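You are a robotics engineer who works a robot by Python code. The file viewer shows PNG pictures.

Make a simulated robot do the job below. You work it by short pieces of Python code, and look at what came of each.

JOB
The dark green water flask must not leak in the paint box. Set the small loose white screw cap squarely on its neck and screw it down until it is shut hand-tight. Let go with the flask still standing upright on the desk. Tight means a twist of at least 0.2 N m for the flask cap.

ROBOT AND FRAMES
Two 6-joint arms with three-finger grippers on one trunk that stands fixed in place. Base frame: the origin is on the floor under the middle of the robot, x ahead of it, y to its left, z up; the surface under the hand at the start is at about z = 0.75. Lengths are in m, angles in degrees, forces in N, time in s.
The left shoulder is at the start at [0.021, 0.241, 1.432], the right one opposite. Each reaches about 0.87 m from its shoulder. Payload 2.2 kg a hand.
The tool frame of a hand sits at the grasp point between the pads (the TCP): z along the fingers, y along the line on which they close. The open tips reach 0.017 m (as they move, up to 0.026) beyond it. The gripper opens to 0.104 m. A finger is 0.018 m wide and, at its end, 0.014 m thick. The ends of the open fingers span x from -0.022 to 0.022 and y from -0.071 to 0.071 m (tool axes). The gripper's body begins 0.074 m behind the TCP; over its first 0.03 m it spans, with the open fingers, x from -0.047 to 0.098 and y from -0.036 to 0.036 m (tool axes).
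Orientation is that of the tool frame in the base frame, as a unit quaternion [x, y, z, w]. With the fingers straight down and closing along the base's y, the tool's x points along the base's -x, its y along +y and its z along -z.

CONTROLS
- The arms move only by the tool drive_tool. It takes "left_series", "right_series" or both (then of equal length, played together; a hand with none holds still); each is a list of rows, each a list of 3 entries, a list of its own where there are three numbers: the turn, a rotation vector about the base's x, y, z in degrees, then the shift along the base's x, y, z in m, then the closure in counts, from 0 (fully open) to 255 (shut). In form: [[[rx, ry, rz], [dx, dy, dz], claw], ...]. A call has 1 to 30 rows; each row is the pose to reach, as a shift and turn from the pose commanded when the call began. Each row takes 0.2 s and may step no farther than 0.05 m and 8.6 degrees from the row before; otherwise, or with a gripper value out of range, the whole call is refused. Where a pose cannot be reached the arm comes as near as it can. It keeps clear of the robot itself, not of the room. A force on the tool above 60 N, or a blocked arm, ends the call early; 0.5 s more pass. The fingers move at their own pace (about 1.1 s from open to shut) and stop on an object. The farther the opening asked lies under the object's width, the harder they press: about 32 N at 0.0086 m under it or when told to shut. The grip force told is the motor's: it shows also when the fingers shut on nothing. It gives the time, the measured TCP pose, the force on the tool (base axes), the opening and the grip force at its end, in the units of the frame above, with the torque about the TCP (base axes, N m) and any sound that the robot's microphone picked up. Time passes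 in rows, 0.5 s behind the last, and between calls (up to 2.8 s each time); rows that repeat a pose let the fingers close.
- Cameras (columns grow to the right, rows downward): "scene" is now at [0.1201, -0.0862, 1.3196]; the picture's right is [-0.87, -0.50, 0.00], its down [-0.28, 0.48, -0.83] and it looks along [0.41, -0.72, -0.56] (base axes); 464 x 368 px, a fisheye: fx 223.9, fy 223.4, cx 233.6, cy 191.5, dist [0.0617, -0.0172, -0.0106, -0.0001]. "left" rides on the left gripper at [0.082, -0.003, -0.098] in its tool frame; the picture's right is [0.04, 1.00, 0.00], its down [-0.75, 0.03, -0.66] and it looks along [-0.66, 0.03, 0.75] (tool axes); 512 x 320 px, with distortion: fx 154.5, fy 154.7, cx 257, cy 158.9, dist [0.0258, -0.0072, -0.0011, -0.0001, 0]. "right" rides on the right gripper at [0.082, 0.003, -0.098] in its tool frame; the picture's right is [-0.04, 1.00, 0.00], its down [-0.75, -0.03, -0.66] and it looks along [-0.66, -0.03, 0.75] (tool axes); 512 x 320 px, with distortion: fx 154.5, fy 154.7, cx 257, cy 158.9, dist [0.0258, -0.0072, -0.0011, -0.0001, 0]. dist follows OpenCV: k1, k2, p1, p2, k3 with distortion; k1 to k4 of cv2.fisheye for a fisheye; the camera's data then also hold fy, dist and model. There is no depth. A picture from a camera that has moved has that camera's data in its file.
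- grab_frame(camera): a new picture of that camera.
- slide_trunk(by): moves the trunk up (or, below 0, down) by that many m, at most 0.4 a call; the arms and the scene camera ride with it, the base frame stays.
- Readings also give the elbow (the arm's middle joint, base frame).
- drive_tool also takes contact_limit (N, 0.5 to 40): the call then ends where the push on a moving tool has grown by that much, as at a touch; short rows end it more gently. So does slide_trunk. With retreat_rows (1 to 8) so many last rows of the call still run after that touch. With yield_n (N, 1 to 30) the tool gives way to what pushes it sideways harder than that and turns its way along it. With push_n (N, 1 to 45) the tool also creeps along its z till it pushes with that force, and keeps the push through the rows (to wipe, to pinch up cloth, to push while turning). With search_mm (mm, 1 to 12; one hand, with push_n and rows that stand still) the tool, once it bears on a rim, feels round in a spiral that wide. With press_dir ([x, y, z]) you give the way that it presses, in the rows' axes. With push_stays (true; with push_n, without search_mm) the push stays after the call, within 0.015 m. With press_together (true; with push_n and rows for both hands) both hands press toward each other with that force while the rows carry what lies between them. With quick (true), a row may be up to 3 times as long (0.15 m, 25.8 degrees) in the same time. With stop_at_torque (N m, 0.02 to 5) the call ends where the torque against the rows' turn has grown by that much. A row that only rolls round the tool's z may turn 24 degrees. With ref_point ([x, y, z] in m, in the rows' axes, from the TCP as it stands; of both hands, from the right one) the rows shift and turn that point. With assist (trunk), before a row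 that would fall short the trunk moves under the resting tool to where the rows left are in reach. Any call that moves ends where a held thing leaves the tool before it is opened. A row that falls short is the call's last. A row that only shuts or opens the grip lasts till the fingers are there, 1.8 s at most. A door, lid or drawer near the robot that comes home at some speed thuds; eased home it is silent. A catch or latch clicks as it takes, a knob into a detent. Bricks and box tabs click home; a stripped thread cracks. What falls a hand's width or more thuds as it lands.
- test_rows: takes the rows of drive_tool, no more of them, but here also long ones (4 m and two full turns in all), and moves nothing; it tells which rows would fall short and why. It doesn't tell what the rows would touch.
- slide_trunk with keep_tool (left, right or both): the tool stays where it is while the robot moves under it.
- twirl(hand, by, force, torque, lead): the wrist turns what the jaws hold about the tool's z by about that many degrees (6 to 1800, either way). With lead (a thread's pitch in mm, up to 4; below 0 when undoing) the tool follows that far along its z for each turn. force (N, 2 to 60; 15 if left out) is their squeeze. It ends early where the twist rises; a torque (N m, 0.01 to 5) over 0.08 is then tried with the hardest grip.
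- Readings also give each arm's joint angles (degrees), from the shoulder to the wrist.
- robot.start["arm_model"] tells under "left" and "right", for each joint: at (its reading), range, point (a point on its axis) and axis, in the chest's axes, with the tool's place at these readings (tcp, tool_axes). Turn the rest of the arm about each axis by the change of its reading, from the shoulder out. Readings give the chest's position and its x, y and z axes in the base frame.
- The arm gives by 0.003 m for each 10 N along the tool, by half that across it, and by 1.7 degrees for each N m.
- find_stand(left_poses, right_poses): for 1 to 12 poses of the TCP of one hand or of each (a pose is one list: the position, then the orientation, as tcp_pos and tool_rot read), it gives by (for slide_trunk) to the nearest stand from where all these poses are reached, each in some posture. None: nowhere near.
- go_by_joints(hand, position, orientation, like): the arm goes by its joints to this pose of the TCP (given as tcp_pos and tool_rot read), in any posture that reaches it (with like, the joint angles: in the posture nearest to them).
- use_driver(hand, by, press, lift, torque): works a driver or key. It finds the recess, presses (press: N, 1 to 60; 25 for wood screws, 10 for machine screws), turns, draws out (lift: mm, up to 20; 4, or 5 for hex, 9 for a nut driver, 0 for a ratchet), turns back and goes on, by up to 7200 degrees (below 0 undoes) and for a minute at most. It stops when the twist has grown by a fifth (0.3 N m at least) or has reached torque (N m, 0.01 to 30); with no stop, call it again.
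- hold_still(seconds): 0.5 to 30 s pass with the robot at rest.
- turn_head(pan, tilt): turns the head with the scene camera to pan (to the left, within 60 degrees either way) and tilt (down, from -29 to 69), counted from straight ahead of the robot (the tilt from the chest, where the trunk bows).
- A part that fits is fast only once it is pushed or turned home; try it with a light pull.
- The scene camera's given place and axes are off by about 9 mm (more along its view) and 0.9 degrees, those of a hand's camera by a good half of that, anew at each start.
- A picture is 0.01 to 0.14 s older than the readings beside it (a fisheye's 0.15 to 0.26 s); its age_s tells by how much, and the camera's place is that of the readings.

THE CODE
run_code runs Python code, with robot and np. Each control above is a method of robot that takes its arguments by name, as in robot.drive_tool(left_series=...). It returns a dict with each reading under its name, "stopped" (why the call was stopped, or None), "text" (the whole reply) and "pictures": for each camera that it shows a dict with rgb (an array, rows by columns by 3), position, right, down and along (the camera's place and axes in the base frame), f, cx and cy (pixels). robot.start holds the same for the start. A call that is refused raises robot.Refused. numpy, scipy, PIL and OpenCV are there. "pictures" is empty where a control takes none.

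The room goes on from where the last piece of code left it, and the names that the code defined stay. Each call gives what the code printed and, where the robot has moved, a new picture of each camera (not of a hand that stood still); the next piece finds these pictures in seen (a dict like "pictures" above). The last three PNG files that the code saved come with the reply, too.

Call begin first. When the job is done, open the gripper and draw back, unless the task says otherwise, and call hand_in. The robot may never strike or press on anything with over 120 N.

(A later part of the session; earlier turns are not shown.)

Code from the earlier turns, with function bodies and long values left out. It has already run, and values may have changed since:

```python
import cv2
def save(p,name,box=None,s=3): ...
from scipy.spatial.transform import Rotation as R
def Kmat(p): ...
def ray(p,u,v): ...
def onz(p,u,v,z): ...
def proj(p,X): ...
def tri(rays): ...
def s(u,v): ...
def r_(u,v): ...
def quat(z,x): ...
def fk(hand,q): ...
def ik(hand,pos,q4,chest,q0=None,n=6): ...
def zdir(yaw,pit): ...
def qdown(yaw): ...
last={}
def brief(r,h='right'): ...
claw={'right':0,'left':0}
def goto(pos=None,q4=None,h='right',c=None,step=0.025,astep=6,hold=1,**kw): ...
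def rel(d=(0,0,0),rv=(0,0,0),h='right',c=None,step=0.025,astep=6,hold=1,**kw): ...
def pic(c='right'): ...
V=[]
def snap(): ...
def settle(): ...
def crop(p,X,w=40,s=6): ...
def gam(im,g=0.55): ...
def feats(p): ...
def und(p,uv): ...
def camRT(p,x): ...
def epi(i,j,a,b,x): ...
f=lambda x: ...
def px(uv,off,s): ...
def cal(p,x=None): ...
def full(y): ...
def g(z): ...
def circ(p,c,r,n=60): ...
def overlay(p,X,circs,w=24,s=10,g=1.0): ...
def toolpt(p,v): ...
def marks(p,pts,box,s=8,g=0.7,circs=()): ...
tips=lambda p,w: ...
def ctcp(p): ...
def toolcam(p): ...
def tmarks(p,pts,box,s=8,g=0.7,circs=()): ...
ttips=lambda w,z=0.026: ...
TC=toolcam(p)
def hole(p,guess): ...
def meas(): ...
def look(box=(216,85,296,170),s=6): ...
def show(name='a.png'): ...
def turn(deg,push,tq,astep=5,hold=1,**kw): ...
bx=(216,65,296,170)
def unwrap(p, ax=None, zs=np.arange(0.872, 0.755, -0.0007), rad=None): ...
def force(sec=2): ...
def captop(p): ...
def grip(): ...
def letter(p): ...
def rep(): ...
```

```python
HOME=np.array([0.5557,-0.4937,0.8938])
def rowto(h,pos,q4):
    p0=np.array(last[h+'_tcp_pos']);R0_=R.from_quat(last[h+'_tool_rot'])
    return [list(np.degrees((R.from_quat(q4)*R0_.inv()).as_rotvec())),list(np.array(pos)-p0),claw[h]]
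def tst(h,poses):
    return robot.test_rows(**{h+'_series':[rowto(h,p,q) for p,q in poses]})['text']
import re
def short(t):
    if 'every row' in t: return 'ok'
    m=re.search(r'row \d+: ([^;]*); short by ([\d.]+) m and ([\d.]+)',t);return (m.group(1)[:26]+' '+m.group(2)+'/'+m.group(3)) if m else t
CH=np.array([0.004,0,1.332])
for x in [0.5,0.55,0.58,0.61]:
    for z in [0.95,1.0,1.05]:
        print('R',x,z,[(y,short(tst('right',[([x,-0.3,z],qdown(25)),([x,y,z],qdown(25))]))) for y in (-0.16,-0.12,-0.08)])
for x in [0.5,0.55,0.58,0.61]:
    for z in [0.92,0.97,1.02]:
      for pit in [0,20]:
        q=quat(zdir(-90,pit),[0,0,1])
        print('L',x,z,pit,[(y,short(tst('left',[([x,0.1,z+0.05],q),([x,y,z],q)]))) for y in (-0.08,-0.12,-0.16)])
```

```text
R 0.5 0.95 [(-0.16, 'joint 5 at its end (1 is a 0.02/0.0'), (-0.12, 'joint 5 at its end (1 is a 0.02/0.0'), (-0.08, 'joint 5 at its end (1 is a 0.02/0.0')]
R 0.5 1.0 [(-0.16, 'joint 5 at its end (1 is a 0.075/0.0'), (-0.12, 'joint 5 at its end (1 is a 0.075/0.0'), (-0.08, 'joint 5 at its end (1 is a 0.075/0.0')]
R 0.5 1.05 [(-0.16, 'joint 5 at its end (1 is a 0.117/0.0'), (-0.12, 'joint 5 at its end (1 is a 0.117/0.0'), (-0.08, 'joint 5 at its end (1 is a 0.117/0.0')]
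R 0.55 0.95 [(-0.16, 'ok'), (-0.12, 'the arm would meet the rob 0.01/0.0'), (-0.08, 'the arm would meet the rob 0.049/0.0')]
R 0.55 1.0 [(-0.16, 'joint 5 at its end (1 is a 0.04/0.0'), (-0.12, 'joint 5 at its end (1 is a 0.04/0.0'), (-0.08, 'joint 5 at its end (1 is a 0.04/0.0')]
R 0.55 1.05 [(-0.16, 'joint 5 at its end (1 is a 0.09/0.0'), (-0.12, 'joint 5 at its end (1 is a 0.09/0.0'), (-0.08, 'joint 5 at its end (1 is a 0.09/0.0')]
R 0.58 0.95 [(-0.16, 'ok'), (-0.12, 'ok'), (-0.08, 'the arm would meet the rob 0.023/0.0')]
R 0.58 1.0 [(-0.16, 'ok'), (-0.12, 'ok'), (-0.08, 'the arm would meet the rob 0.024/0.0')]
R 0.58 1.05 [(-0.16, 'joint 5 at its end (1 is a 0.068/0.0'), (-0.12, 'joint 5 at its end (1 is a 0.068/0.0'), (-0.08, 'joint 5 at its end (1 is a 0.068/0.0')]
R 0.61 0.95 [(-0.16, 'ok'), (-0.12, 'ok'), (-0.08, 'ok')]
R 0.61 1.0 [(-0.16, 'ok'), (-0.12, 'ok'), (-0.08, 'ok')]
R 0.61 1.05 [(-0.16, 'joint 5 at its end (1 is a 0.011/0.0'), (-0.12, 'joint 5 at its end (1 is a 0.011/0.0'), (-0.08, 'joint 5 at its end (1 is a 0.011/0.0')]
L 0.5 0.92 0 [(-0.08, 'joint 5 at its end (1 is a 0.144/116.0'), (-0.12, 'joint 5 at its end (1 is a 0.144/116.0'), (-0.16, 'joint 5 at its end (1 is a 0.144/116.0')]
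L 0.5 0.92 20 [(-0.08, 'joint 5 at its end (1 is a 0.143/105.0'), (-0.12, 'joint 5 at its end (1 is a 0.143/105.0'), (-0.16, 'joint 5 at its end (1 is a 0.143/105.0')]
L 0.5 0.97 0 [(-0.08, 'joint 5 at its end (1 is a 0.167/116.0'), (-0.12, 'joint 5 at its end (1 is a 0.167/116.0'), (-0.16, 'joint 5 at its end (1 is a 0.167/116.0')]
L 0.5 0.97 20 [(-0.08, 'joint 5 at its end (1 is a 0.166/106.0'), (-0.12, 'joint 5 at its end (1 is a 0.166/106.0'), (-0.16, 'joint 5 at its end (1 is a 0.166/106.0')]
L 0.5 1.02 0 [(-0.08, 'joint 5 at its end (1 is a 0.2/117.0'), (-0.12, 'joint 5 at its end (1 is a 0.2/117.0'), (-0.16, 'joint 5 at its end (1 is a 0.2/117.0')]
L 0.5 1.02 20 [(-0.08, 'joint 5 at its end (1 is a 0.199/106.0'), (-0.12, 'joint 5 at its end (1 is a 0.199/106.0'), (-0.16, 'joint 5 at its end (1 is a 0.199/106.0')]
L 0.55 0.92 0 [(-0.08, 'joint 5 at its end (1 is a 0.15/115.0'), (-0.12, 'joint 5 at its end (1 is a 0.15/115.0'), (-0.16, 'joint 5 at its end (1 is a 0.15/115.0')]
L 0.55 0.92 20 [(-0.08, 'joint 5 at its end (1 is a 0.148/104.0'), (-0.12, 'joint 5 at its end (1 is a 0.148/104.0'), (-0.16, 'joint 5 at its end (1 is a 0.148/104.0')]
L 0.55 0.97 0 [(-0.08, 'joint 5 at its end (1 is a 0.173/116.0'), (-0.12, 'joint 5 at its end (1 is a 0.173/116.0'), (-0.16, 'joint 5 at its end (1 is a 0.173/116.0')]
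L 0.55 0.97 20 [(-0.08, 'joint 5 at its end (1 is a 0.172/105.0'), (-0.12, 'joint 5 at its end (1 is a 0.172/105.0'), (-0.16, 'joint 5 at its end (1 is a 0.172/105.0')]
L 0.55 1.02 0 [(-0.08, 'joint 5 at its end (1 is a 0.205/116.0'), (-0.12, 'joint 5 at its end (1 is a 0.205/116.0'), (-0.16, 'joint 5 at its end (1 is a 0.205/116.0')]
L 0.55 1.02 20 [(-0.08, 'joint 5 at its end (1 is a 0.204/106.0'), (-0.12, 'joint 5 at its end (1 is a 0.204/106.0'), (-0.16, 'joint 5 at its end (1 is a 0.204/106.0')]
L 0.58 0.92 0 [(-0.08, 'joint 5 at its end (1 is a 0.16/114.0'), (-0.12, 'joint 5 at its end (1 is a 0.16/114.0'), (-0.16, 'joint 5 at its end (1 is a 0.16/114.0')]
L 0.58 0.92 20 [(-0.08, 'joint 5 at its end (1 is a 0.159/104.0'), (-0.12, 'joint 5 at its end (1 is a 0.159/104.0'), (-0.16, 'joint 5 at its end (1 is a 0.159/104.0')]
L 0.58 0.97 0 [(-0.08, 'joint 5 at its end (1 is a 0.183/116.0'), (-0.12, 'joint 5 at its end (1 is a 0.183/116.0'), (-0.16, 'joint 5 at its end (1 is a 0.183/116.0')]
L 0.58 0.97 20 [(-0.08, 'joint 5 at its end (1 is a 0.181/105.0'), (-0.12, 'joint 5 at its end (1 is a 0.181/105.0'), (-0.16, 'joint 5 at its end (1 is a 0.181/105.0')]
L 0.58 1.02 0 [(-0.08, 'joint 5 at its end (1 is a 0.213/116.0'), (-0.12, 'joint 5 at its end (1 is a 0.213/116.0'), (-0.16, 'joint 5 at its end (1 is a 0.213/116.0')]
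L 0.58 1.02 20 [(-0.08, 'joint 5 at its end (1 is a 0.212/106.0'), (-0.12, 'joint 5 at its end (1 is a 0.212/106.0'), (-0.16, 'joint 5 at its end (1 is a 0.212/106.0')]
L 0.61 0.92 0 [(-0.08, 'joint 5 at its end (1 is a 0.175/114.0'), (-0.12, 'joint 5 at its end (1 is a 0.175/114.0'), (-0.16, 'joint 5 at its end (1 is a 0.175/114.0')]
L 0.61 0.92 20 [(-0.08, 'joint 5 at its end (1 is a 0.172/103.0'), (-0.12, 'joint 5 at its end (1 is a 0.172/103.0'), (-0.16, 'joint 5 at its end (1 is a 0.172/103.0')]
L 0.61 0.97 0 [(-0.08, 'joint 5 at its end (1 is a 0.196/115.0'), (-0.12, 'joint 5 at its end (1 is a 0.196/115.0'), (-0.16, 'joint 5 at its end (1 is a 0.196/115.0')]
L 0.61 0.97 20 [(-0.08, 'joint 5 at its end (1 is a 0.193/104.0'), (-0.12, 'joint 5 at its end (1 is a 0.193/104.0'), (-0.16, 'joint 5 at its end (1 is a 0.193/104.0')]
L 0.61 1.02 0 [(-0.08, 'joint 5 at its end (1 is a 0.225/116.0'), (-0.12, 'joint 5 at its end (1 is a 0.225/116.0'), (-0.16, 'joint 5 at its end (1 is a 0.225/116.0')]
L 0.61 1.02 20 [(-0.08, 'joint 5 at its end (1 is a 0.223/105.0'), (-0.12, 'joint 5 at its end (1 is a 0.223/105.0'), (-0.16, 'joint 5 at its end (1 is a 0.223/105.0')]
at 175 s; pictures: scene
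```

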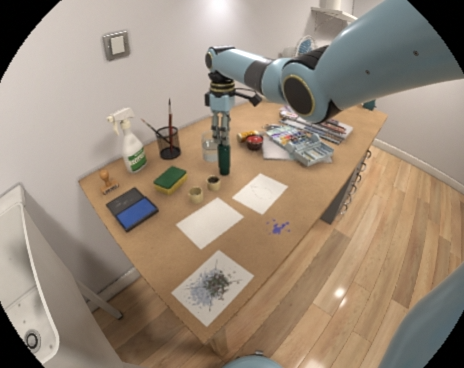

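```python
Rch=R.from_euler('y',-0.0149)
def ikb(h,pos,q4,q0=None,n=1,ch=None):
    ch=CH if ch is None else ch
    return ik(h,Rch.inv().apply(np.array(pos)-ch),(Rch.inv()*R.from_quat(q4)).as_quat(),np.zeros(3),q0=q0,n=n)[0]
print(ikb('right',HOME,last['right_tool_rot']))
for x,z in [(0.45,0.85),(0.5,0.88),(0.5,0.8),(0.55,0.95),(0.55,0.88),(0.58,0.95),(0.6,0.97),(0.61,1.0),(0.62,1.0),(0.63,1.03),(0.64,1.05)]:
    t=tst('right',[([x,-0.3,z],qdown(25)),([x,0.0,z],qdown(25))]);sh=short(t)
    m=re.search(r'short by ([\d.]+)',t)
    y=-float(m.group(1)) if m else 0
    e,q=ikb('right',[x,y,z],qdown(25));print(x,z,sh,round(e,4),q.round(1))
def lpath(pos,yaw,pit):
    q1=(R.from_euler('x',-90,degrees=True)*R.from_quat([0,1,0,0])).as_quat()
    qm=(R.from_euler('x',-45,degrees=True)*R.from_quat([0,1,0,0])).as_quat()
    return [([0.5,0.09,0.984],qm),([0.5,0.03,1.134],q1),([0.5,0.03,1.05],quat(zdir(-90,0),[0,0,1])),(pos,quat(zdir(yaw,pit),[0,0,1]))]
for x,y,z in [(0.6,-0.08,0.93),(0.61,-0.06,0.95),(0.62,-0.06,0.97),(0.58,-0.10,0.92)]:
    for yaw,pit in [(-90,0),(-75,0),(-65,0),(-90,20),(-75,15),(-65,15),(-75,25)]:
        t=tst('left',lpath([x,y,z],yaw,pit))
        e,q=ikb('left',[x,y,z],quat(zdir(yaw,pit),[0,0,1]),q0=[40,-5,0,50,-90,-80,0],n=3)
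        print((x,y,z),yaw,pit,short(t),t[:34] if 'short' in t else '',round(e,3),q.round(0))
```

```text
(np.float64(1.5803063590389852e-10), array([ 42.0415,  25.6066,   0.    ,  45.667 ,  18.5966, -91.6851,
       -42.4065]))
0.45 0.85 the arm would meet the rob 0.185/0.0 0.0 [  13.3   -8.7    0.    90.5   -8.7 -104.7  -25.1]
0.5 0.88 the arm would meet the rob 0.165/0.0 0.0 [  22.8  -10.5    0.    81.8   -9.9 -105.6  -23.5]
0.5 0.8 the arm would meet the rob 0.154/0.0 0.0 [ 22.1 -10.3   0.   68.2  -9.4 -91.5 -21.2]
0.55 0.95 the arm would meet the rob 0.13/0.0 0.0 [  35.1  -13.9    0.    73.9  -12.  -110.2  -20.9]
0.55 0.88 the arm would meet the rob 0.124/0.0 0.0 [ 32.9 -13.4   0.   64.6 -11.2 -99.  -19.3]
0.58 0.95 the arm would meet the rob 0.103/0.0 0.0 [  41.7  -15.4    0.    61.6  -11.7 -104.9  -17.5]
0.6 0.97 the arm would meet the rob 0.079/0.0 0.0 [  48.   -16.9    0.    53.3  -11.3 -103.1  -14.7]
0.61 1.0 the arm would meet the rob 0.069/0.0 0.0 [  52.2  -17.6    0.    50.5  -10.8 -104.7  -13.5]
0.62 1.0 the arm would meet the rob 0.054/0.0 0.0 [  56.1  -18.3    0.    42.9  -10.  -101.1  -11.5]
0.63 1.03 the arm would meet the rob 0.04/0.0 0.0 [  61.9  -19.1    0.    37.    -8.8 -101.    -9.6]
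0.64 1.05 the arm would meet the rob 0.014/0.0 0.0 [ 72.5 -20.4   0.   19.8  -5.7 -94.1  -5.8]
(0.6, -0.08, 0.93) -90 0 the arm is stretched 0.054/0.0 left hand would fall short: row 4  0.034 [  49.   -9.    0.   11.  -92.   74. -119.]
(0.6, -0.08, 0.93) -75 0 the arm is stretched 0.005/0.0 left hand would fall short: row 4  0.004 [  46.  -10.    0.   11.  -83.   67. -124.]
(0.6, -0.08, 0.93) -65 0 ok  0.0 [  31.  -12.    0.   37.  -88.   57. -114.]
(0.6, -0.08, 0.93) -90 20 the arm is stretched 0.014/1.0 left hand would fall short: row 4  0.009 [ 54. -11.   0.  11.  69. -70.  71.]
(0.6, -0.08, 0.93) -75 15 ok  0.0 [  36.  -12.    0.   40. -111.   64.  -96.]
(0.6, -0.08, 0.93) -65 15 the arm would meet the rob 0.047/8.0 left hand would fall short: row 4  0.0 [  27.  -14.    0.   54. -116.   56.  -88.]
(0.6, -0.08, 0.93) -75 25 ok  0.0 [ 35. -14.   0.  48.  54. -66.  95.]
(0.61, -0.06, 0.95) -90 0 the arm is stretched 0.045/0.0 left hand would fall short: row 4  0.03 [  51.   -8.    0.   11.  -92.   76. -117.]
(0.61, -0.06, 0.95) -75 0 ok  0.0 [  46.   -8.    0.   16.  -85.   69. -119.]
(0.61, -0.06, 0.95) -65 0 ok  0.0 [  31.  -11.    0.   43.  -90.   58. -108.]
(0.61, -0.06, 0.95) -90 20 the arm is stretched 0.008/1.0 left hand would fall short: row 4  0.006 [ 56.  -9.   0.  11.  69. -73.  72.]
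(0.61, -0.06, 0.95) -75 15 ok  0.0 [  36.  -10.    0.   44. -111.   66.  -93.]
(0.61, -0.06, 0.95) -65 15 the arm would meet the rob 0.009/1.0 left hand would fall short: row 4  0.0 [  28.  -12.    0.   57. -116.   59.  -85.]
(0.61, -0.06, 0.95) -75 25 ok  0.0 [ 36. -12.   0.  51.  54. -69.  98.]
(0.62, -0.06, 0.97) -90 0 the arm is stretched 0.043/0.0 left hand would fall short: row 4  0.028 [  53.   -8.    0.   11.  -92.   77. -116.]
(0.62, -0.06, 0.97) -75 0 ok  0.0 [  44.   -9.    0.   23.  -87.   68. -113.]
(0.62, -0.06, 0.97) -65 0 ok  0.0 [  31.  -11.    0.   45.  -92.   58. -104.]
(0.62, -0.06, 0.97) -90 20 the arm is stretched 0.008/1.0 left hand would fall short: row 4  0.006 [ 58.  -9.   0.  11.  69. -74.  74.]
(0.62, -0.06, 0.97) -75 15 ok  0.0 [  38.  -10.    0.   45. -112.   67.  -90.]
(0.62, -0.06, 0.97) -65 15 ok  0.0 [  30.  -12.    0.   58. -118.   59.  -82.]
(0.62, -0.06, 0.97) -75 25 ok  0.0 [ 38. -12.   0.  51.  54. -70. 100.]
(0.58, -0.1, 0.92) -90 0 the arm is stretched 0.049/0.0 left hand would fall short: row 4  0.029 [  47.  -11.    0.   11.  -93.   73. -121.]
(0.58, -0.1, 0.92) -75 0 ok  0.001 [  45.  -12.    0.   11.  -83.   66. -127.]
(0.58, -0.1, 0.92) -65 0 the arm would meet the rob 0.068/9.0 left hand would fall short: row 4  0.0 [  28.  -14.    0.   40.  -89.   56. -114.]
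(0.58, -0.1, 0.92) -90 20 ok  0.003 [ 52. -12.   0.  11.  68. -69.  70.]
(0.58, -0.1, 0.92) -75 15 the arm would meet the rob 0.036/4.0 left hand would fall short: row 4  0.0 [  32.  -14.    0.   44. -113.   63.  -96.]
(0.58, -0.1, 0.92) -65 15 the arm would meet the rob 0.084/15.0 left hand would fall short: row 4  0.0 [  24.  -17.    0.   56. -118.   55.  -89.]
(0.58, -0.1, 0.92) -75 25 the arm would meet the rob 0.062/10.0 left hand would fall short: row 4  0.0 [ 31. -16.   0.  52.  51. -65.  96.]
at 175 s; pictures: scene
```

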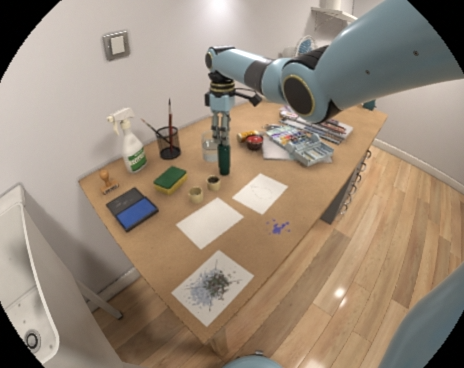

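```python
for uv in [(372,335),(258,515),(125,825)]:
    o_,d_=ray(TC,*px(uv,(206,100),10));print(o_+d_*(0.009-o_[0])/d_[0])
MEET=np.array([0.62,-0.078,1.035]);QL=quat(zdir(-68,0),[0,0,1]);ZL=zdir(-68,0)
GL=MEET-[0,0,0.075]-0.008*ZL
rp=[([0.556,-0.49,0.97],qdown(25)),([0.60,-0.42,1.01],qdown(25)),([0.62,-0.3,1.035],qdown(25)),(MEET,qdown(25)),(MEET+[0,0.012,0],qdown(25)),(MEET,qdown(-60))]
print(tst('right',rp))
lp=lpath(GL-0.11*ZL+[0,0,0.03],-68,0)+[(GL-0.11*ZL,QL),(GL,QL),(GL+0.012*ZL,QL)]
print(tst('left',lp))
print(ikb('right',MEET,qdown(25)),ikb('left',GL,QL,q0=[31,-11,0,45,-92,58,-104]),ikb('left',GL-0.11*ZL,QL,q0=[31,-11,0,45,-92,58,-104]))
robot.turn_head(pan=-8,tilt=35)
# swing the left hand about its wrist, so that the wrist stays high over the sink
p0=np.array(last['left_tcp_pos']);Wp=p0+[0,0,0.212]
rows=[]
for k in range(1,19):
    a=-5*k;Rk=R.from_euler('x',a,degrees=True);rows.append([[a,0,0],list(Wp+Rk.apply(p0-Wp)+np.array([0.02,0,0])*k/18-p0),0])
print(robot.test_rows(left_series=rows)['text'])
```

```text
[ 0.009  -0.0116  0.021 ]
[ 0.009  -0.018  -0.0031]
[ 0.009  -0.0219 -0.0319]
every row is in reach
every row is in reach
(np.float64(7.532149812272632e-11), array([  56.1329,  -16.5984,    0.    ,   49.8865,   -9.4021, -107.7784,
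        -13.8599])) (np.float64(6.308004552054687e-08), array([  35.1282,  -10.8021,    0.    ,   37.0311,  -89.5394,   60.3889,
       -108.8142])) (np.float64(7.301058578348921e-11), array([ 22.1356,  -1.4291,   0.    ,  60.0184, -88.423 ,  67.4468,
       -97.5461]))
every row is in reach
at 177 s; pictures: scene
```

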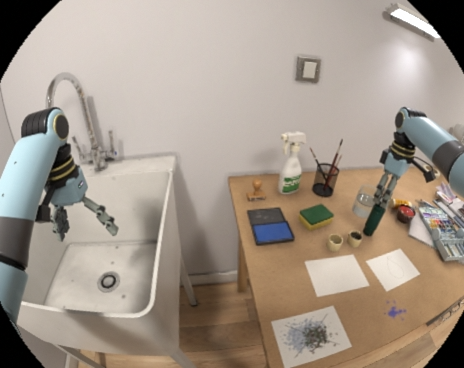

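```python
GL=MEET-[0,0,0.075]-0.005*ZL
r=robot.drive_tool(left_series=rows+[rows[-1]]);brief(r,'left');settle()
goto([0.54,0.03,1.07],quat(zdir(-85,0),[0,0,1]),h='left');settle()
goto(GL-0.11*ZL+[0,0,0.03],QL,h='left',hold=2);settle()
```

```text
t 180.7 stop: None pos [0.5203 0.027  1.1331] rot [-0.002  0.707 -0.707 -0.002] F [-1.0, -1.1, -0.4] M [0.04, -0.01, 0.03] w 0.1039 gf 0.0 q [29.3, -0.1, 0.0, 83.3, 89.9, -90.0, 21.9]
   >> left joints allow a turn about the tool's z of: [190.0, -150.0]
t 184.7 stop: None pos [0.5411 0.0322 1.0717] rot [ 0.521 -0.48   0.52   0.478] F [0.6, 0.5, -0.1] M [0.03, -0.03, -0.02] w 0.1039 gf 0.0 q [27.8, 0.2, 0.0, 74.3, 89.2, -85.4, 101.3]
   >> left joints allow a turn about the tool's z of: [270.0, -70.0]
t 187.1 stop: None pos [0.5772 0.0296 0.9908] rot [ 0.585 -0.396  0.588  0.394] F [-0.5, 0.8, 0.5] M [-0.05, 0.01, 0.0] w 0.1039 gf 0.0 q [22.9, -1.9, 0.0, 67.2, 88.7, -67.3, 88.9]
   >> left joints allow a turn about the tool's z of: [260.0, -80.0]
at 188 s; pictures: scene, left
```

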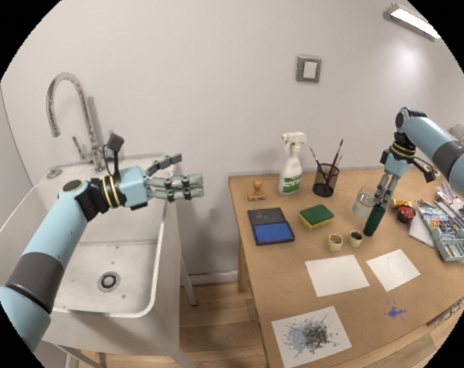

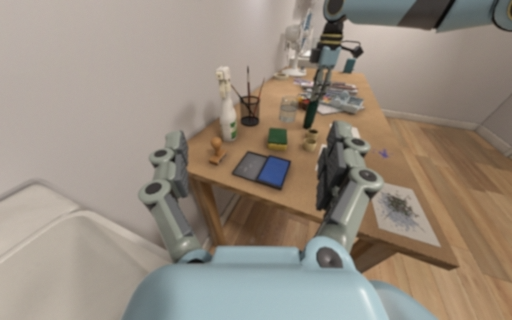

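```python
look(bx,5);force(2)
rel([0,0,0.005],step=0.001,hold=2);p=look(bx,5);force(2);print(letter(p))
rel([0,0,0.010],step=0.002,hold=2);p=look(bx,5);force(2);print(letter(p))
show()
```

```text
tcp [ 0.5557 -0.4937  0.8938] F [0.3, 0.0, 0.4] M [-0.01, 0.01, -0.02] w 0.021
   mean F [-0.1, 0.0, 1.0] M [-0.01, -0.03, -0.03] z 0.8934
t 191.9 stop: None pos [ 0.5562 -0.4929  0.8985] rot [-0.215  0.977  0.002 -0.001] F [-1.0, 0.4, -1.3] M [0.02, 0.0, 0.0] w 0.021 gf 30.8 q [43.6, 25.9, 0.0, 47.1, 18.9, -92.9, -42.1]
   >> right joints allow a turn about the tool's z of: [210.0, -130.0]
  tcp [ 0.5547 -0.4936  0.9008] F [-0.1, 0.8, -0.6] M [0.03, -0.01, 0.02] w 0.021
   mean F [-0.4, 0.9, -1.4] M [0.03, -0.01, -0.01] z 0.901
(np.float64(33.0), 2.47)
t 195.9 stop: None pos [ 0.556  -0.4946  0.9103] rot [-0.215  0.977  0.002 -0.001] F [0.2, 0.6, -1.6] M [0.01, 0.0, 0.0] w 0.021 gf 31.0 q [43.5, 26.3, 0.0, 49.1, 19.3, -94.8, -41.7]
   >> right joints allow a turn about the tool's z of: [210.0, -130.0]
  tcp [ 0.5557 -0.4942  0.9102] F [0.3, -0.1, -0.2] M [-0.05, -0.01, -0.05] w 0.021
   mean F [-0.1, 0.0, -0.2] M [0.03, 0.0, -0.07] z 0.9102
(np.float64(33.0), 2.59)
at 198 s; pictures: scene, right, a.png
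```

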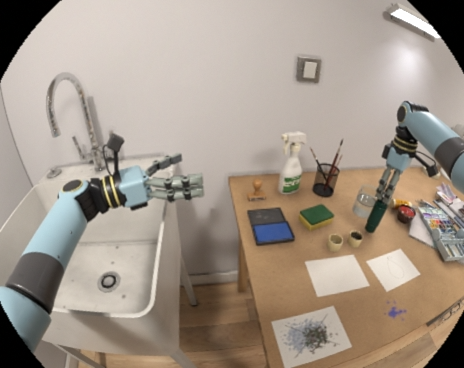

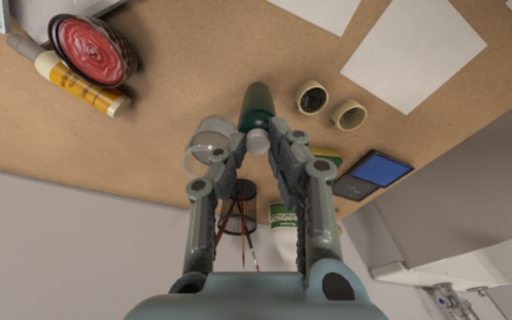

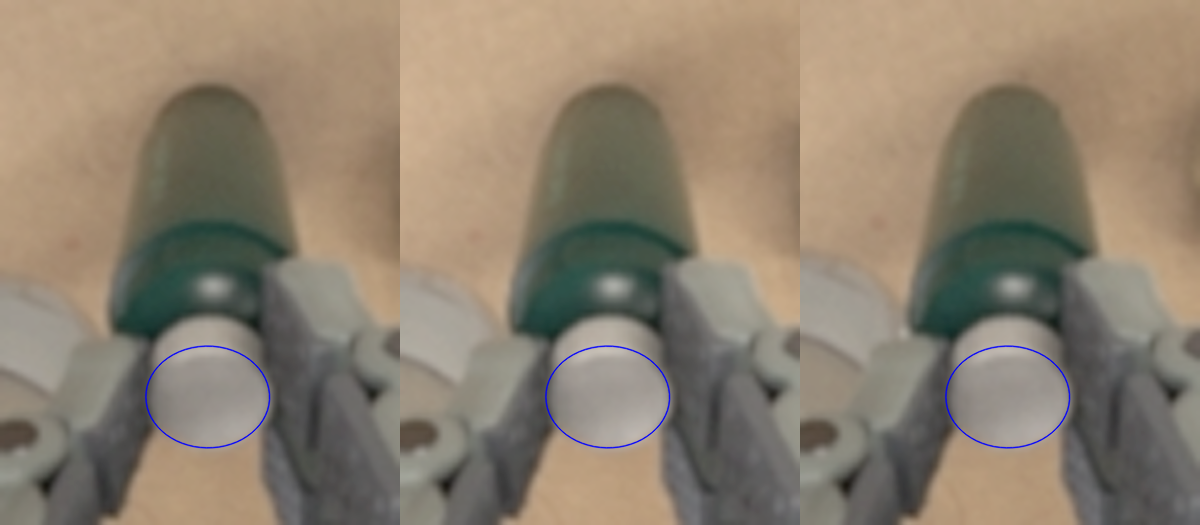

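```python
QR=qdown(25)
goto([0.556,-0.49,0.97],QR,step=0.008);settle()
goto([0.60,-0.40,1.015],QR,step=0.01);look(bx,5)
goto([0.62,-0.25,1.035],QR,step=0.012);settle()
goto(MEET,QR,step=0.012,hold=2);p=look(bx,5);print(letter(p));show()
pl=pic('left');save(pl,'b.png',None,3);print(last['text'])
```

```text
t 200.4 stop: None pos [ 0.5563 -0.4896  0.9711] rot [-0.215  0.977  0.002 -0.001] F [0.1, 0.3, -1.0] M [0.0, 0.0, 0.02] w 0.021 gf 31.3 q [44.4, 27.8, 0.0, 58.1, 20.6, -104.4, -39.5]
   >> right joints allow a turn about the tool's z of: [210.0, -130.0]
t 203.5 stop: None pos [ 0.5994 -0.3993  1.0136] rot [-0.216  0.976  0.    -0.001] F [0.4, 0.1, 0.0] M [-0.02, -0.01, 0.01] w 0.021 gf 30.8 q [51.4, 17.2, 0.0, 58.2, 11.5, -109.8, -34.5]
   >> right joints allow a turn about the tool's z of: [200.0, -130.0]
  tcp [ 0.5993 -0.3995  1.0138] F [-0.3, -0.3, -1.0] M [0.01, 0.03, 0.0] w 0.021
t 207.3 stop: None pos [ 0.6205 -0.2487  1.0351] rot [-0.216  0.976  0.001  0.   ] F [0.3, 0.4, 0.1] M [-0.01, 0.0, 0.02] w 0.021 gf 31.3 q [54.0, 0.8, 0.0, 60.2, 0.6, -113.4, -25.5]
   >> right joints allow a turn about the tool's z of: [190.0, -140.0]
t 211.4 stop: None pos [ 0.6206 -0.0769  1.035 ] rot [-0.217  0.976 -0.002  0.003] F [0.5, 0.4, -0.9] M [-0.01, 0.0, 0.0] w 0.021 gf 30.8 q [57.3, -16.9, 0.0, 51.0, -9.9, -108.1, -14.0]
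   >> right joints allow a turn about the tool's z of: [180.0, -150.0]
  tcp [ 0.62   -0.0773  1.0342] F [-0.4, 0.8, -1.0] M [-0.01, 0.02, -0.01] w 0.021
(np.float64(32.5), 4.18)
time_s: 211.9
left_tcp_pos: [0.5773, 0.0296, 0.9907]
left_tool_rot: [0.585, -0.396, 0.588, 0.394]
left_contact_force: [0.0, -0.1, -0.3]
left_mean force: [-0.06, -0.1, 0.25]
left_moment: [0.03, 0.01, -0.04]
left_gripper_width: 0.1039
left_gripper_force: 0.1
left_joint angles: [22.9, -1.9, 0.0, 67.2, 88.7, -67.3, 88.9]
left_elbow: [0.1798, 0.2317, 1.0248]
right_tcp_pos: [0.6206, -0.0771, 1.0349]
right_tool_rot: [-0.217, 0.976, -0.002, 0.002]
right_contact_force: [-0.4, 0.8, -1.0]
right_mean force: [-0.03, 0.05, -0.94]
right_moment: [-0.01, 0.02, -0.01]
right_gripper_width: 0.021
right_gripper_force: 31.4
right_joint angles: [57.3, -16.9, 0.0, 51.0, -9.9, -108.1, -14.0]
right_elbow: [0.3171, -0.1415, 1.1765]
trunk travel left (down, up): [-0.524, 0.218]
chest position: [0.0046, -0.0003, 1.3322]
chest axes: [[0.9999, 0.0, -0.0151], [0.0, 1.0, 0.0], [0.0151, 0.0, 0.9999]]
head pan, tilt: [-8.1, 35.0]
at 212 s; pictures: scene, right, a.png, b.png
```

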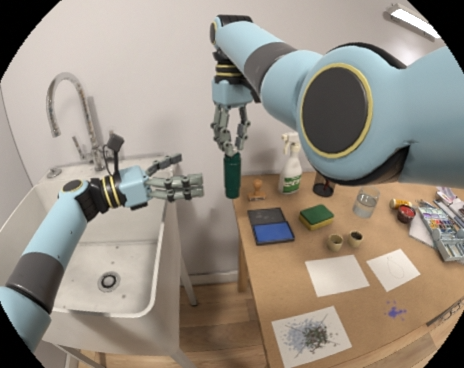

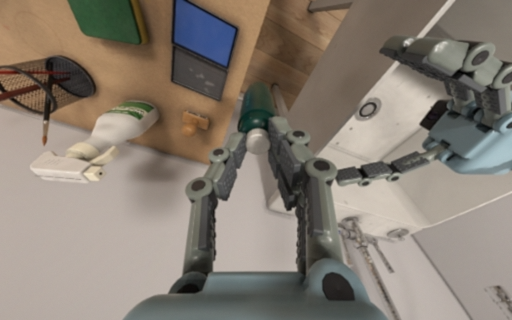

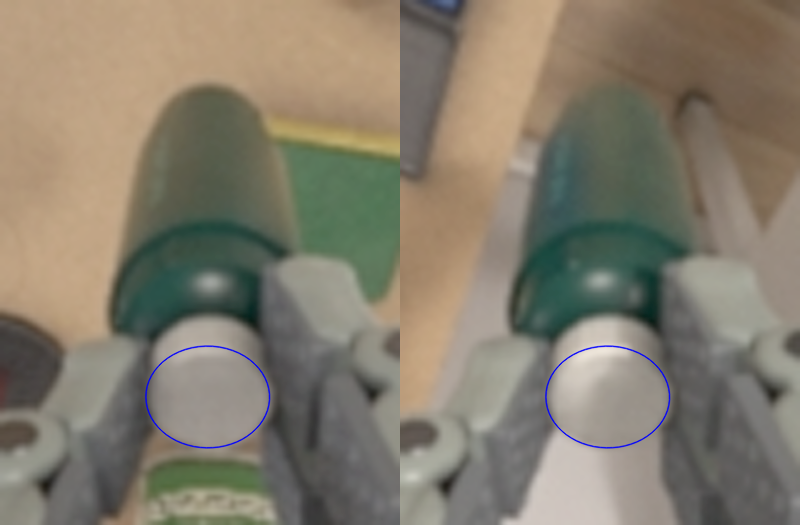

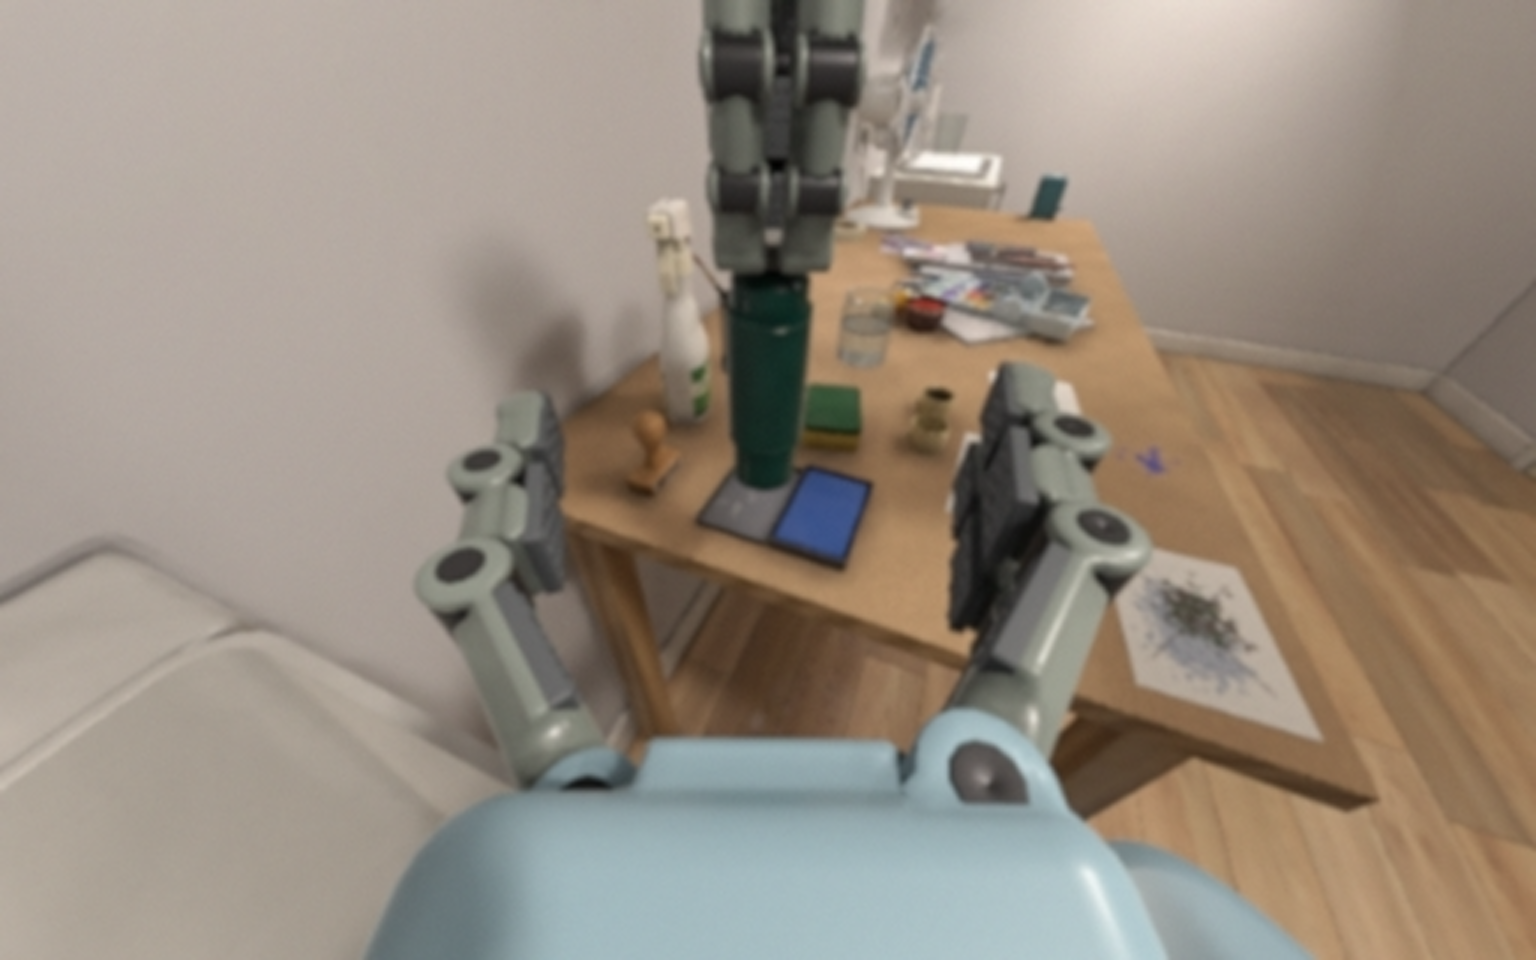

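```python
AX=np.array([0.6203,-0.0772,1.0346])
GL=AX-[0,0,0.078]-0.005*ZL
goto(GL-0.06*ZL,QL,h='left',step=0.012,hold=2);settle()
pl0=pic('left')
goto(GL,QL,h='left',step=0.005,hold=2,contact_limit=4);settle()
rel(h='left',c=115,hold=4);settle()
pl=pic('left');save(pl,'b.png',(156,40,356,260),5);p=pic();save(p,'a.png',(176,30,376,200),6)
print(last['right_contact_force'],last['left_contact_force'],last['left_tcp_pos'],GL)
```

```text
t 213.5 stop: None pos [ 0.5951 -0.0191  0.9565] rot [ 0.586 -0.393  0.586  0.397] F [-0.7, 0.1, 0.3] M [0.01, 0.01, 0.0] w 0.1039 gf 0.1 q [28.7, -6.4, 0.0, 51.3, 89.5, -64.5, 78.3]
   >> left joints allow a turn about the tool's z of: [250.0, -90.0]
t 217.0 stop: None pos [ 0.6189 -0.0715  0.9572] rot [ 0.587 -0.394  0.586  0.396] F [0.6, -1.2, -0.1] M [-0.05, 0.02, -0.02] w 0.1039 gf 0.0 q [37.5, -10.8, 0.0, 35.3, 91.2, -60.4, 70.1]
   >> left joints allow a turn about the tool's z of: [240.0, -100.0]
t 219.1 stop: None pos [ 0.6191 -0.0713  0.957 ] rot [ 0.586 -0.398  0.586  0.393] F [0.4, 0.2, 0.4] M [0.0, -0.01, 0.01] w 0.0568 gf 0.1 q [37.5, -10.8, 0.0, 35.5, 90.9, -60.3, 69.9]
   >> left joints allow a turn about the tool's z of: [240.0, -100.0]
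[0.1, 0.0, -0.5] [-0.4, -0.1, -0.2] [0.6192, -0.0714, 0.957] [ 0.6184 -0.0726  0.9566]
at 220 s; pictures: scene, left, b.png, a.png
```

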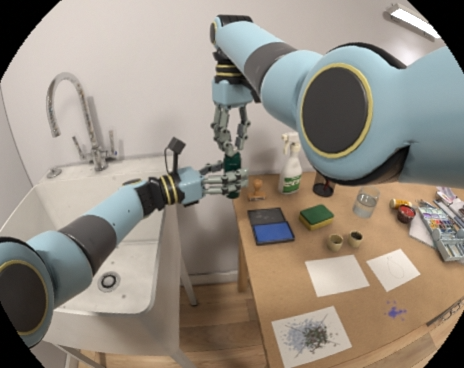

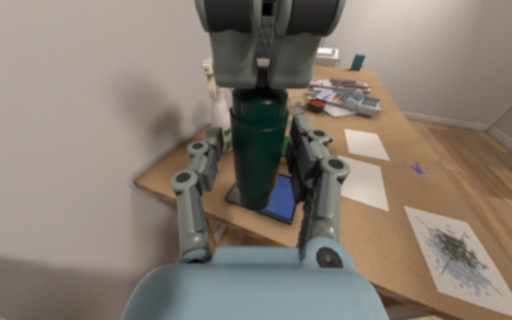

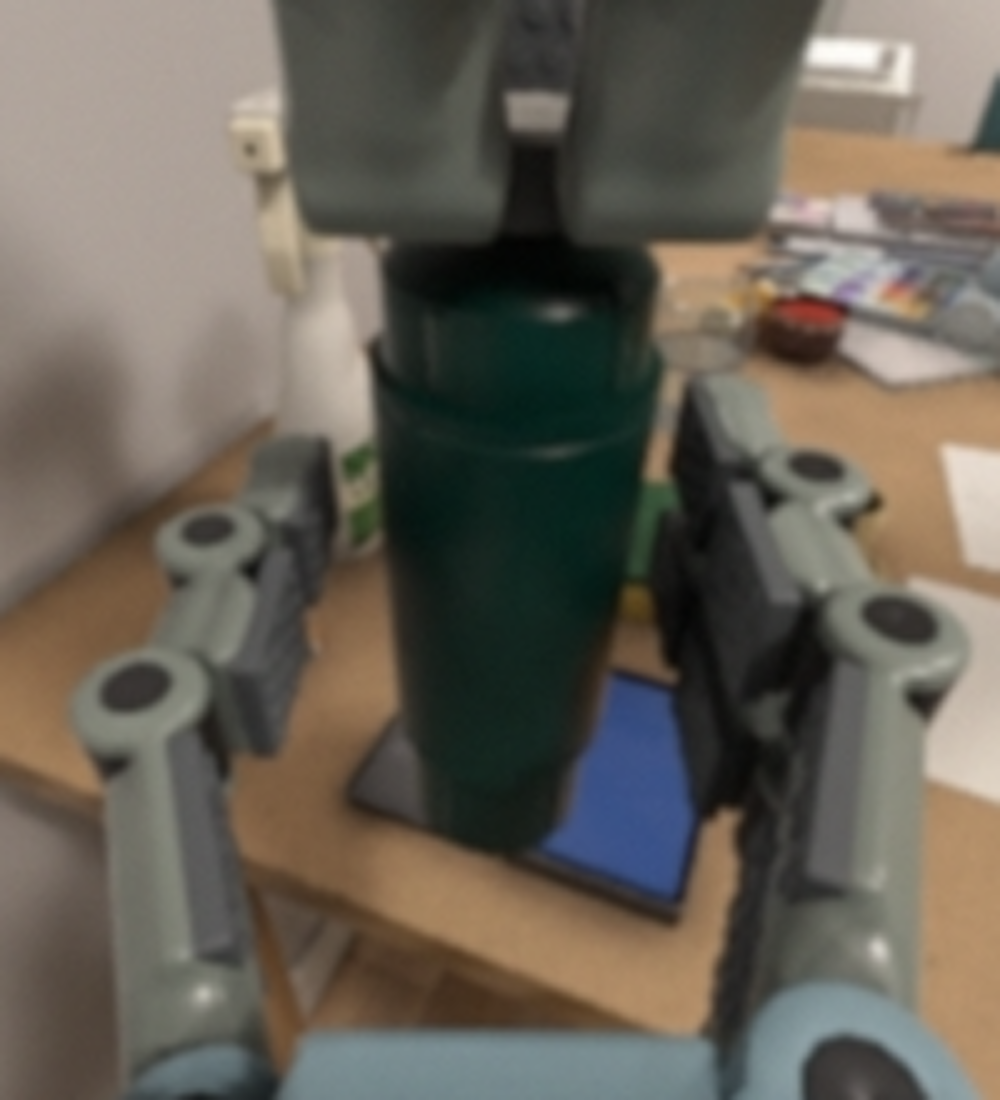

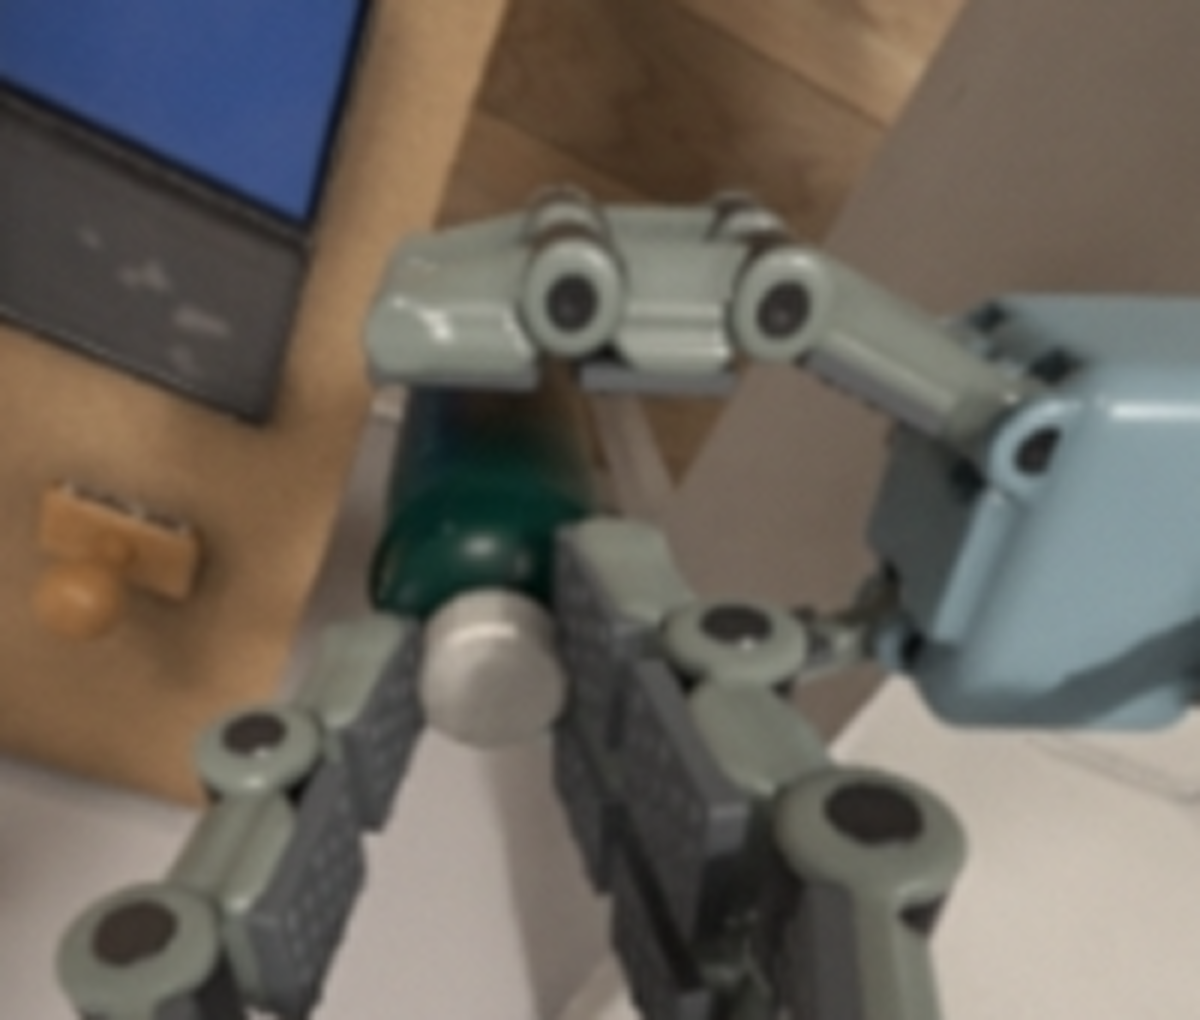

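```python
YL=np.cross(ZL,[0,0,1])
rel(0.0015*YL,h='left',hold=2)
def both(sec=1.5):
    r=robot.hold_still(seconds=sec);last.update(r)
    print('  R',r['right_mean force'],r['right_moment'],'L',r['left_mean force'],r['left_moment'],'wL',r['left_gripper_width'],r['left_gripper_force'],'wR',r['right_gripper_width']);return r
both()
for c in (145,160,170):
    rel(h='left',c=c,hold=3);both()
pl=pic('left');save(pl,'b.png',(156,40,356,260),4)
```

```text
t 220.4 stop: None pos [ 0.617  -0.0722  0.9555] rot [ 0.586 -0.398  0.586  0.393] F [-0.8, -1.0, 0.0] M [0.0, 0.0, 0.01] w 0.0568 gf 0.0 q [36.8, -10.9, 0.0, 36.7, 90.4, -60.3, 70.5]
   >> left joints allow a turn about the tool's z of: [240.0, -100.0]
  R [-0.06, 0.12, -0.99] [0.0, 0.02, -0.03] L [0.06, 0.06, -0.08] [0.0, 0.01, -0.03] wL 0.0568 0.1 wR 0.021
t 223.1 stop: None pos [ 0.6174 -0.0722  0.956 ] rot [ 0.586 -0.397  0.586  0.394] F [0.2, -0.5, 0.6] M [0.0, 0.02, 0.02] w 0.0443 gf 0.1 q [36.9, -10.9, 0.0, 36.5, 90.5, -60.3, 70.5]
   >> left joints allow a turn about the tool's z of: [240.0, -100.0]
  R [0.16, -0.12, -0.83] [0.01, -0.01, 0.02] L [0.2, -0.03, -0.07] [0.04, 0.02, 0.02] wL 0.0443 0.0 wR 0.021
t 225.8 stop: None pos [ 0.617  -0.0721  0.9553] rot [ 0.587 -0.396  0.586  0.394] F [0.7, 0.4, 0.0] M [0.01, -0.01, 0.01] w 0.0388 gf 0.1 q [36.9, -10.9, 0.0, 36.5, 90.5, -60.3, 70.4]
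   >> left joints allow a turn about the tool's z of: [240.0, -100.0]
  R [-0.17, 0.09, -0.89] [0.02, 0.05, 0.01] L [0.47, 0.06, 0.05] [-0.01, 0.01, 0.01] wL 0.0388 0.7 wR 0.021
t 228.5 stop: None pos [ 0.6169 -0.0719  0.9557] rot [ 0.587 -0.397  0.585  0.394] F [2.0, 1.3, 0.7] M [-0.01, 0.07, 0.02] w 0.0374 gf 7.4 q [36.7, -10.9, 0.0, 36.9, 90.3, -60.3, 70.8]
   >> left joints allow a turn about the tool's z of: [240.0, -100.0]
  R [-1.95, -0.3, -0.13] [0.02, 0.1, -0.01] L [2.02, 0.22, 0.31] [-0.04, 0.07, -0.01] wL 0.0374 7.3 wR 0.021
at 230 s; pictures: scene, left, b.png
```

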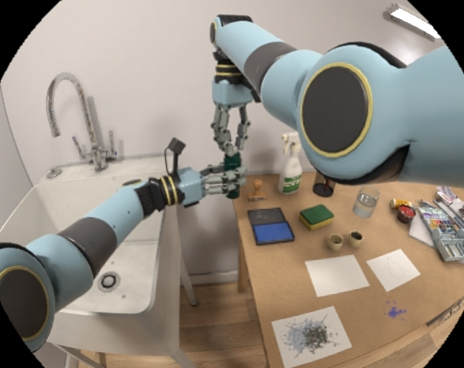

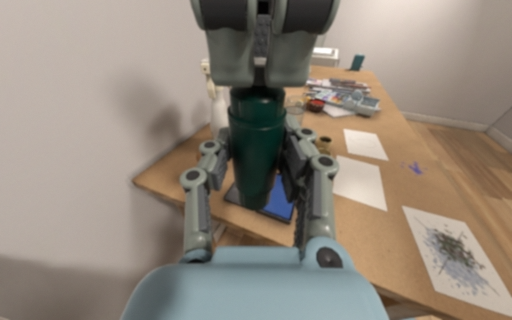

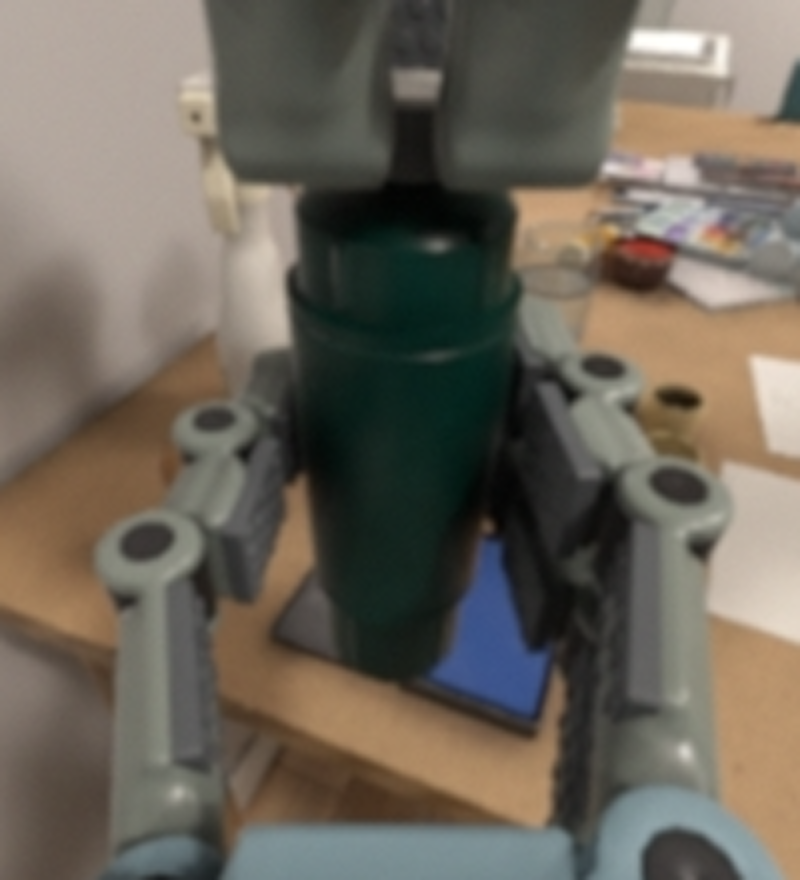

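```python
rel([0.0005,0.0001,0],h='left',hold=1)
rel(h='left',c=180,hold=3);rel(h='left',c=195,hold=3);both()
def tstep(deg,tq,astep=1.0):
    n=int(np.ceil(deg/astep))
    rows=[[[0,0,-deg*k/n],[0,0,0],255] for k in range(1,n+1)]
    r=robot.drive_tool(right_series=rows,stop_at_torque=tq);last.update(r)
    print('turn',deg,'stop',r['stopped'],'j7',r['right_joint angles'][6],'MR',r['right_moment'],'ML',r['left_moment'],'FR',r['right_contact_force'],'w',r['right_gripper_width'],r['left_gripper_width'])
    for l in r['text'].split('\n'):
        if 'sound' in l or 'crack' in l or 'click' in l or 'heard' in l: print('   >>',l)
    return r
for k in range(6):
    r=tstep(5,0.25)
    if r['stopped'] or r['right_moment'][2]>0.16: break
both(1)
pl=pic('left');save(pl,'b.png',(156,40,356,260),4);look(bx,6);show()
```

```text
t 230.5 stop: None pos [ 0.6173 -0.072   0.9557] rot [ 0.586 -0.398  0.585  0.394] F [0.6, 0.0, -0.1] M [-0.03, 0.03, -0.01] w 0.0374 gf 7.5 q [36.9, -10.9, 0.0, 36.6, 90.4, -60.3, 70.6]
   >> left joints allow a turn about the tool's z of: [240.0, -100.0]
t 231.7 stop: None pos [ 0.617  -0.071   0.9548] rot [ 0.585 -0.399  0.586  0.395] F [-1.6, 0.4, 0.0] M [0.03, -0.1, -0.03] w 0.0374 gf 18.9 q [37.1, -10.9, 0.0, 36.2, 90.6, -60.4, 70.3]
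   >> left joints allow a turn about the tool's z of: [240.0, -100.0]
t 232.7 stop: None pos [ 0.6168 -0.0711  0.9547] rot [ 0.585 -0.4    0.585  0.395] F [-0.6, 0.0, -1.2] M [0.04, -0.04, -0.14] w 0.0377 gf 31.0 q [37.4, -10.8, 0.0, 35.7, 90.6, -60.6, 70.1]
   >> left joints allow a turn about the tool's z of: [240.0, -100.0]
  R [-0.04, 0.75, 0.28] [-0.03, 0.04, 0.13] L [-0.11, -0.86, -0.27] [0.0, 0.01, -0.17] wL 0.0377 31.2 wR 0.021
turn 5 stop None j7 -9.7 MR [0.08, -0.01, 0.28] ML [0.11, 0.03, -0.26] FR [-0.2, 2.1, -0.6] w 0.021 0.037
  R [-0.58, 1.91, -0.94] [0.08, -0.01, 0.23] L [0.25, -2.0, 0.1] [0.07, 0.05, -0.24] wL 0.037 30.5 wR 0.021
  tcp [ 0.62  -0.079  1.035] F [-0.7, 2.0, -0.6] M [0.07, -0.01, 0.25] w 0.021
at 237 s; pictures: scene, right, left, b.png, a.png
```

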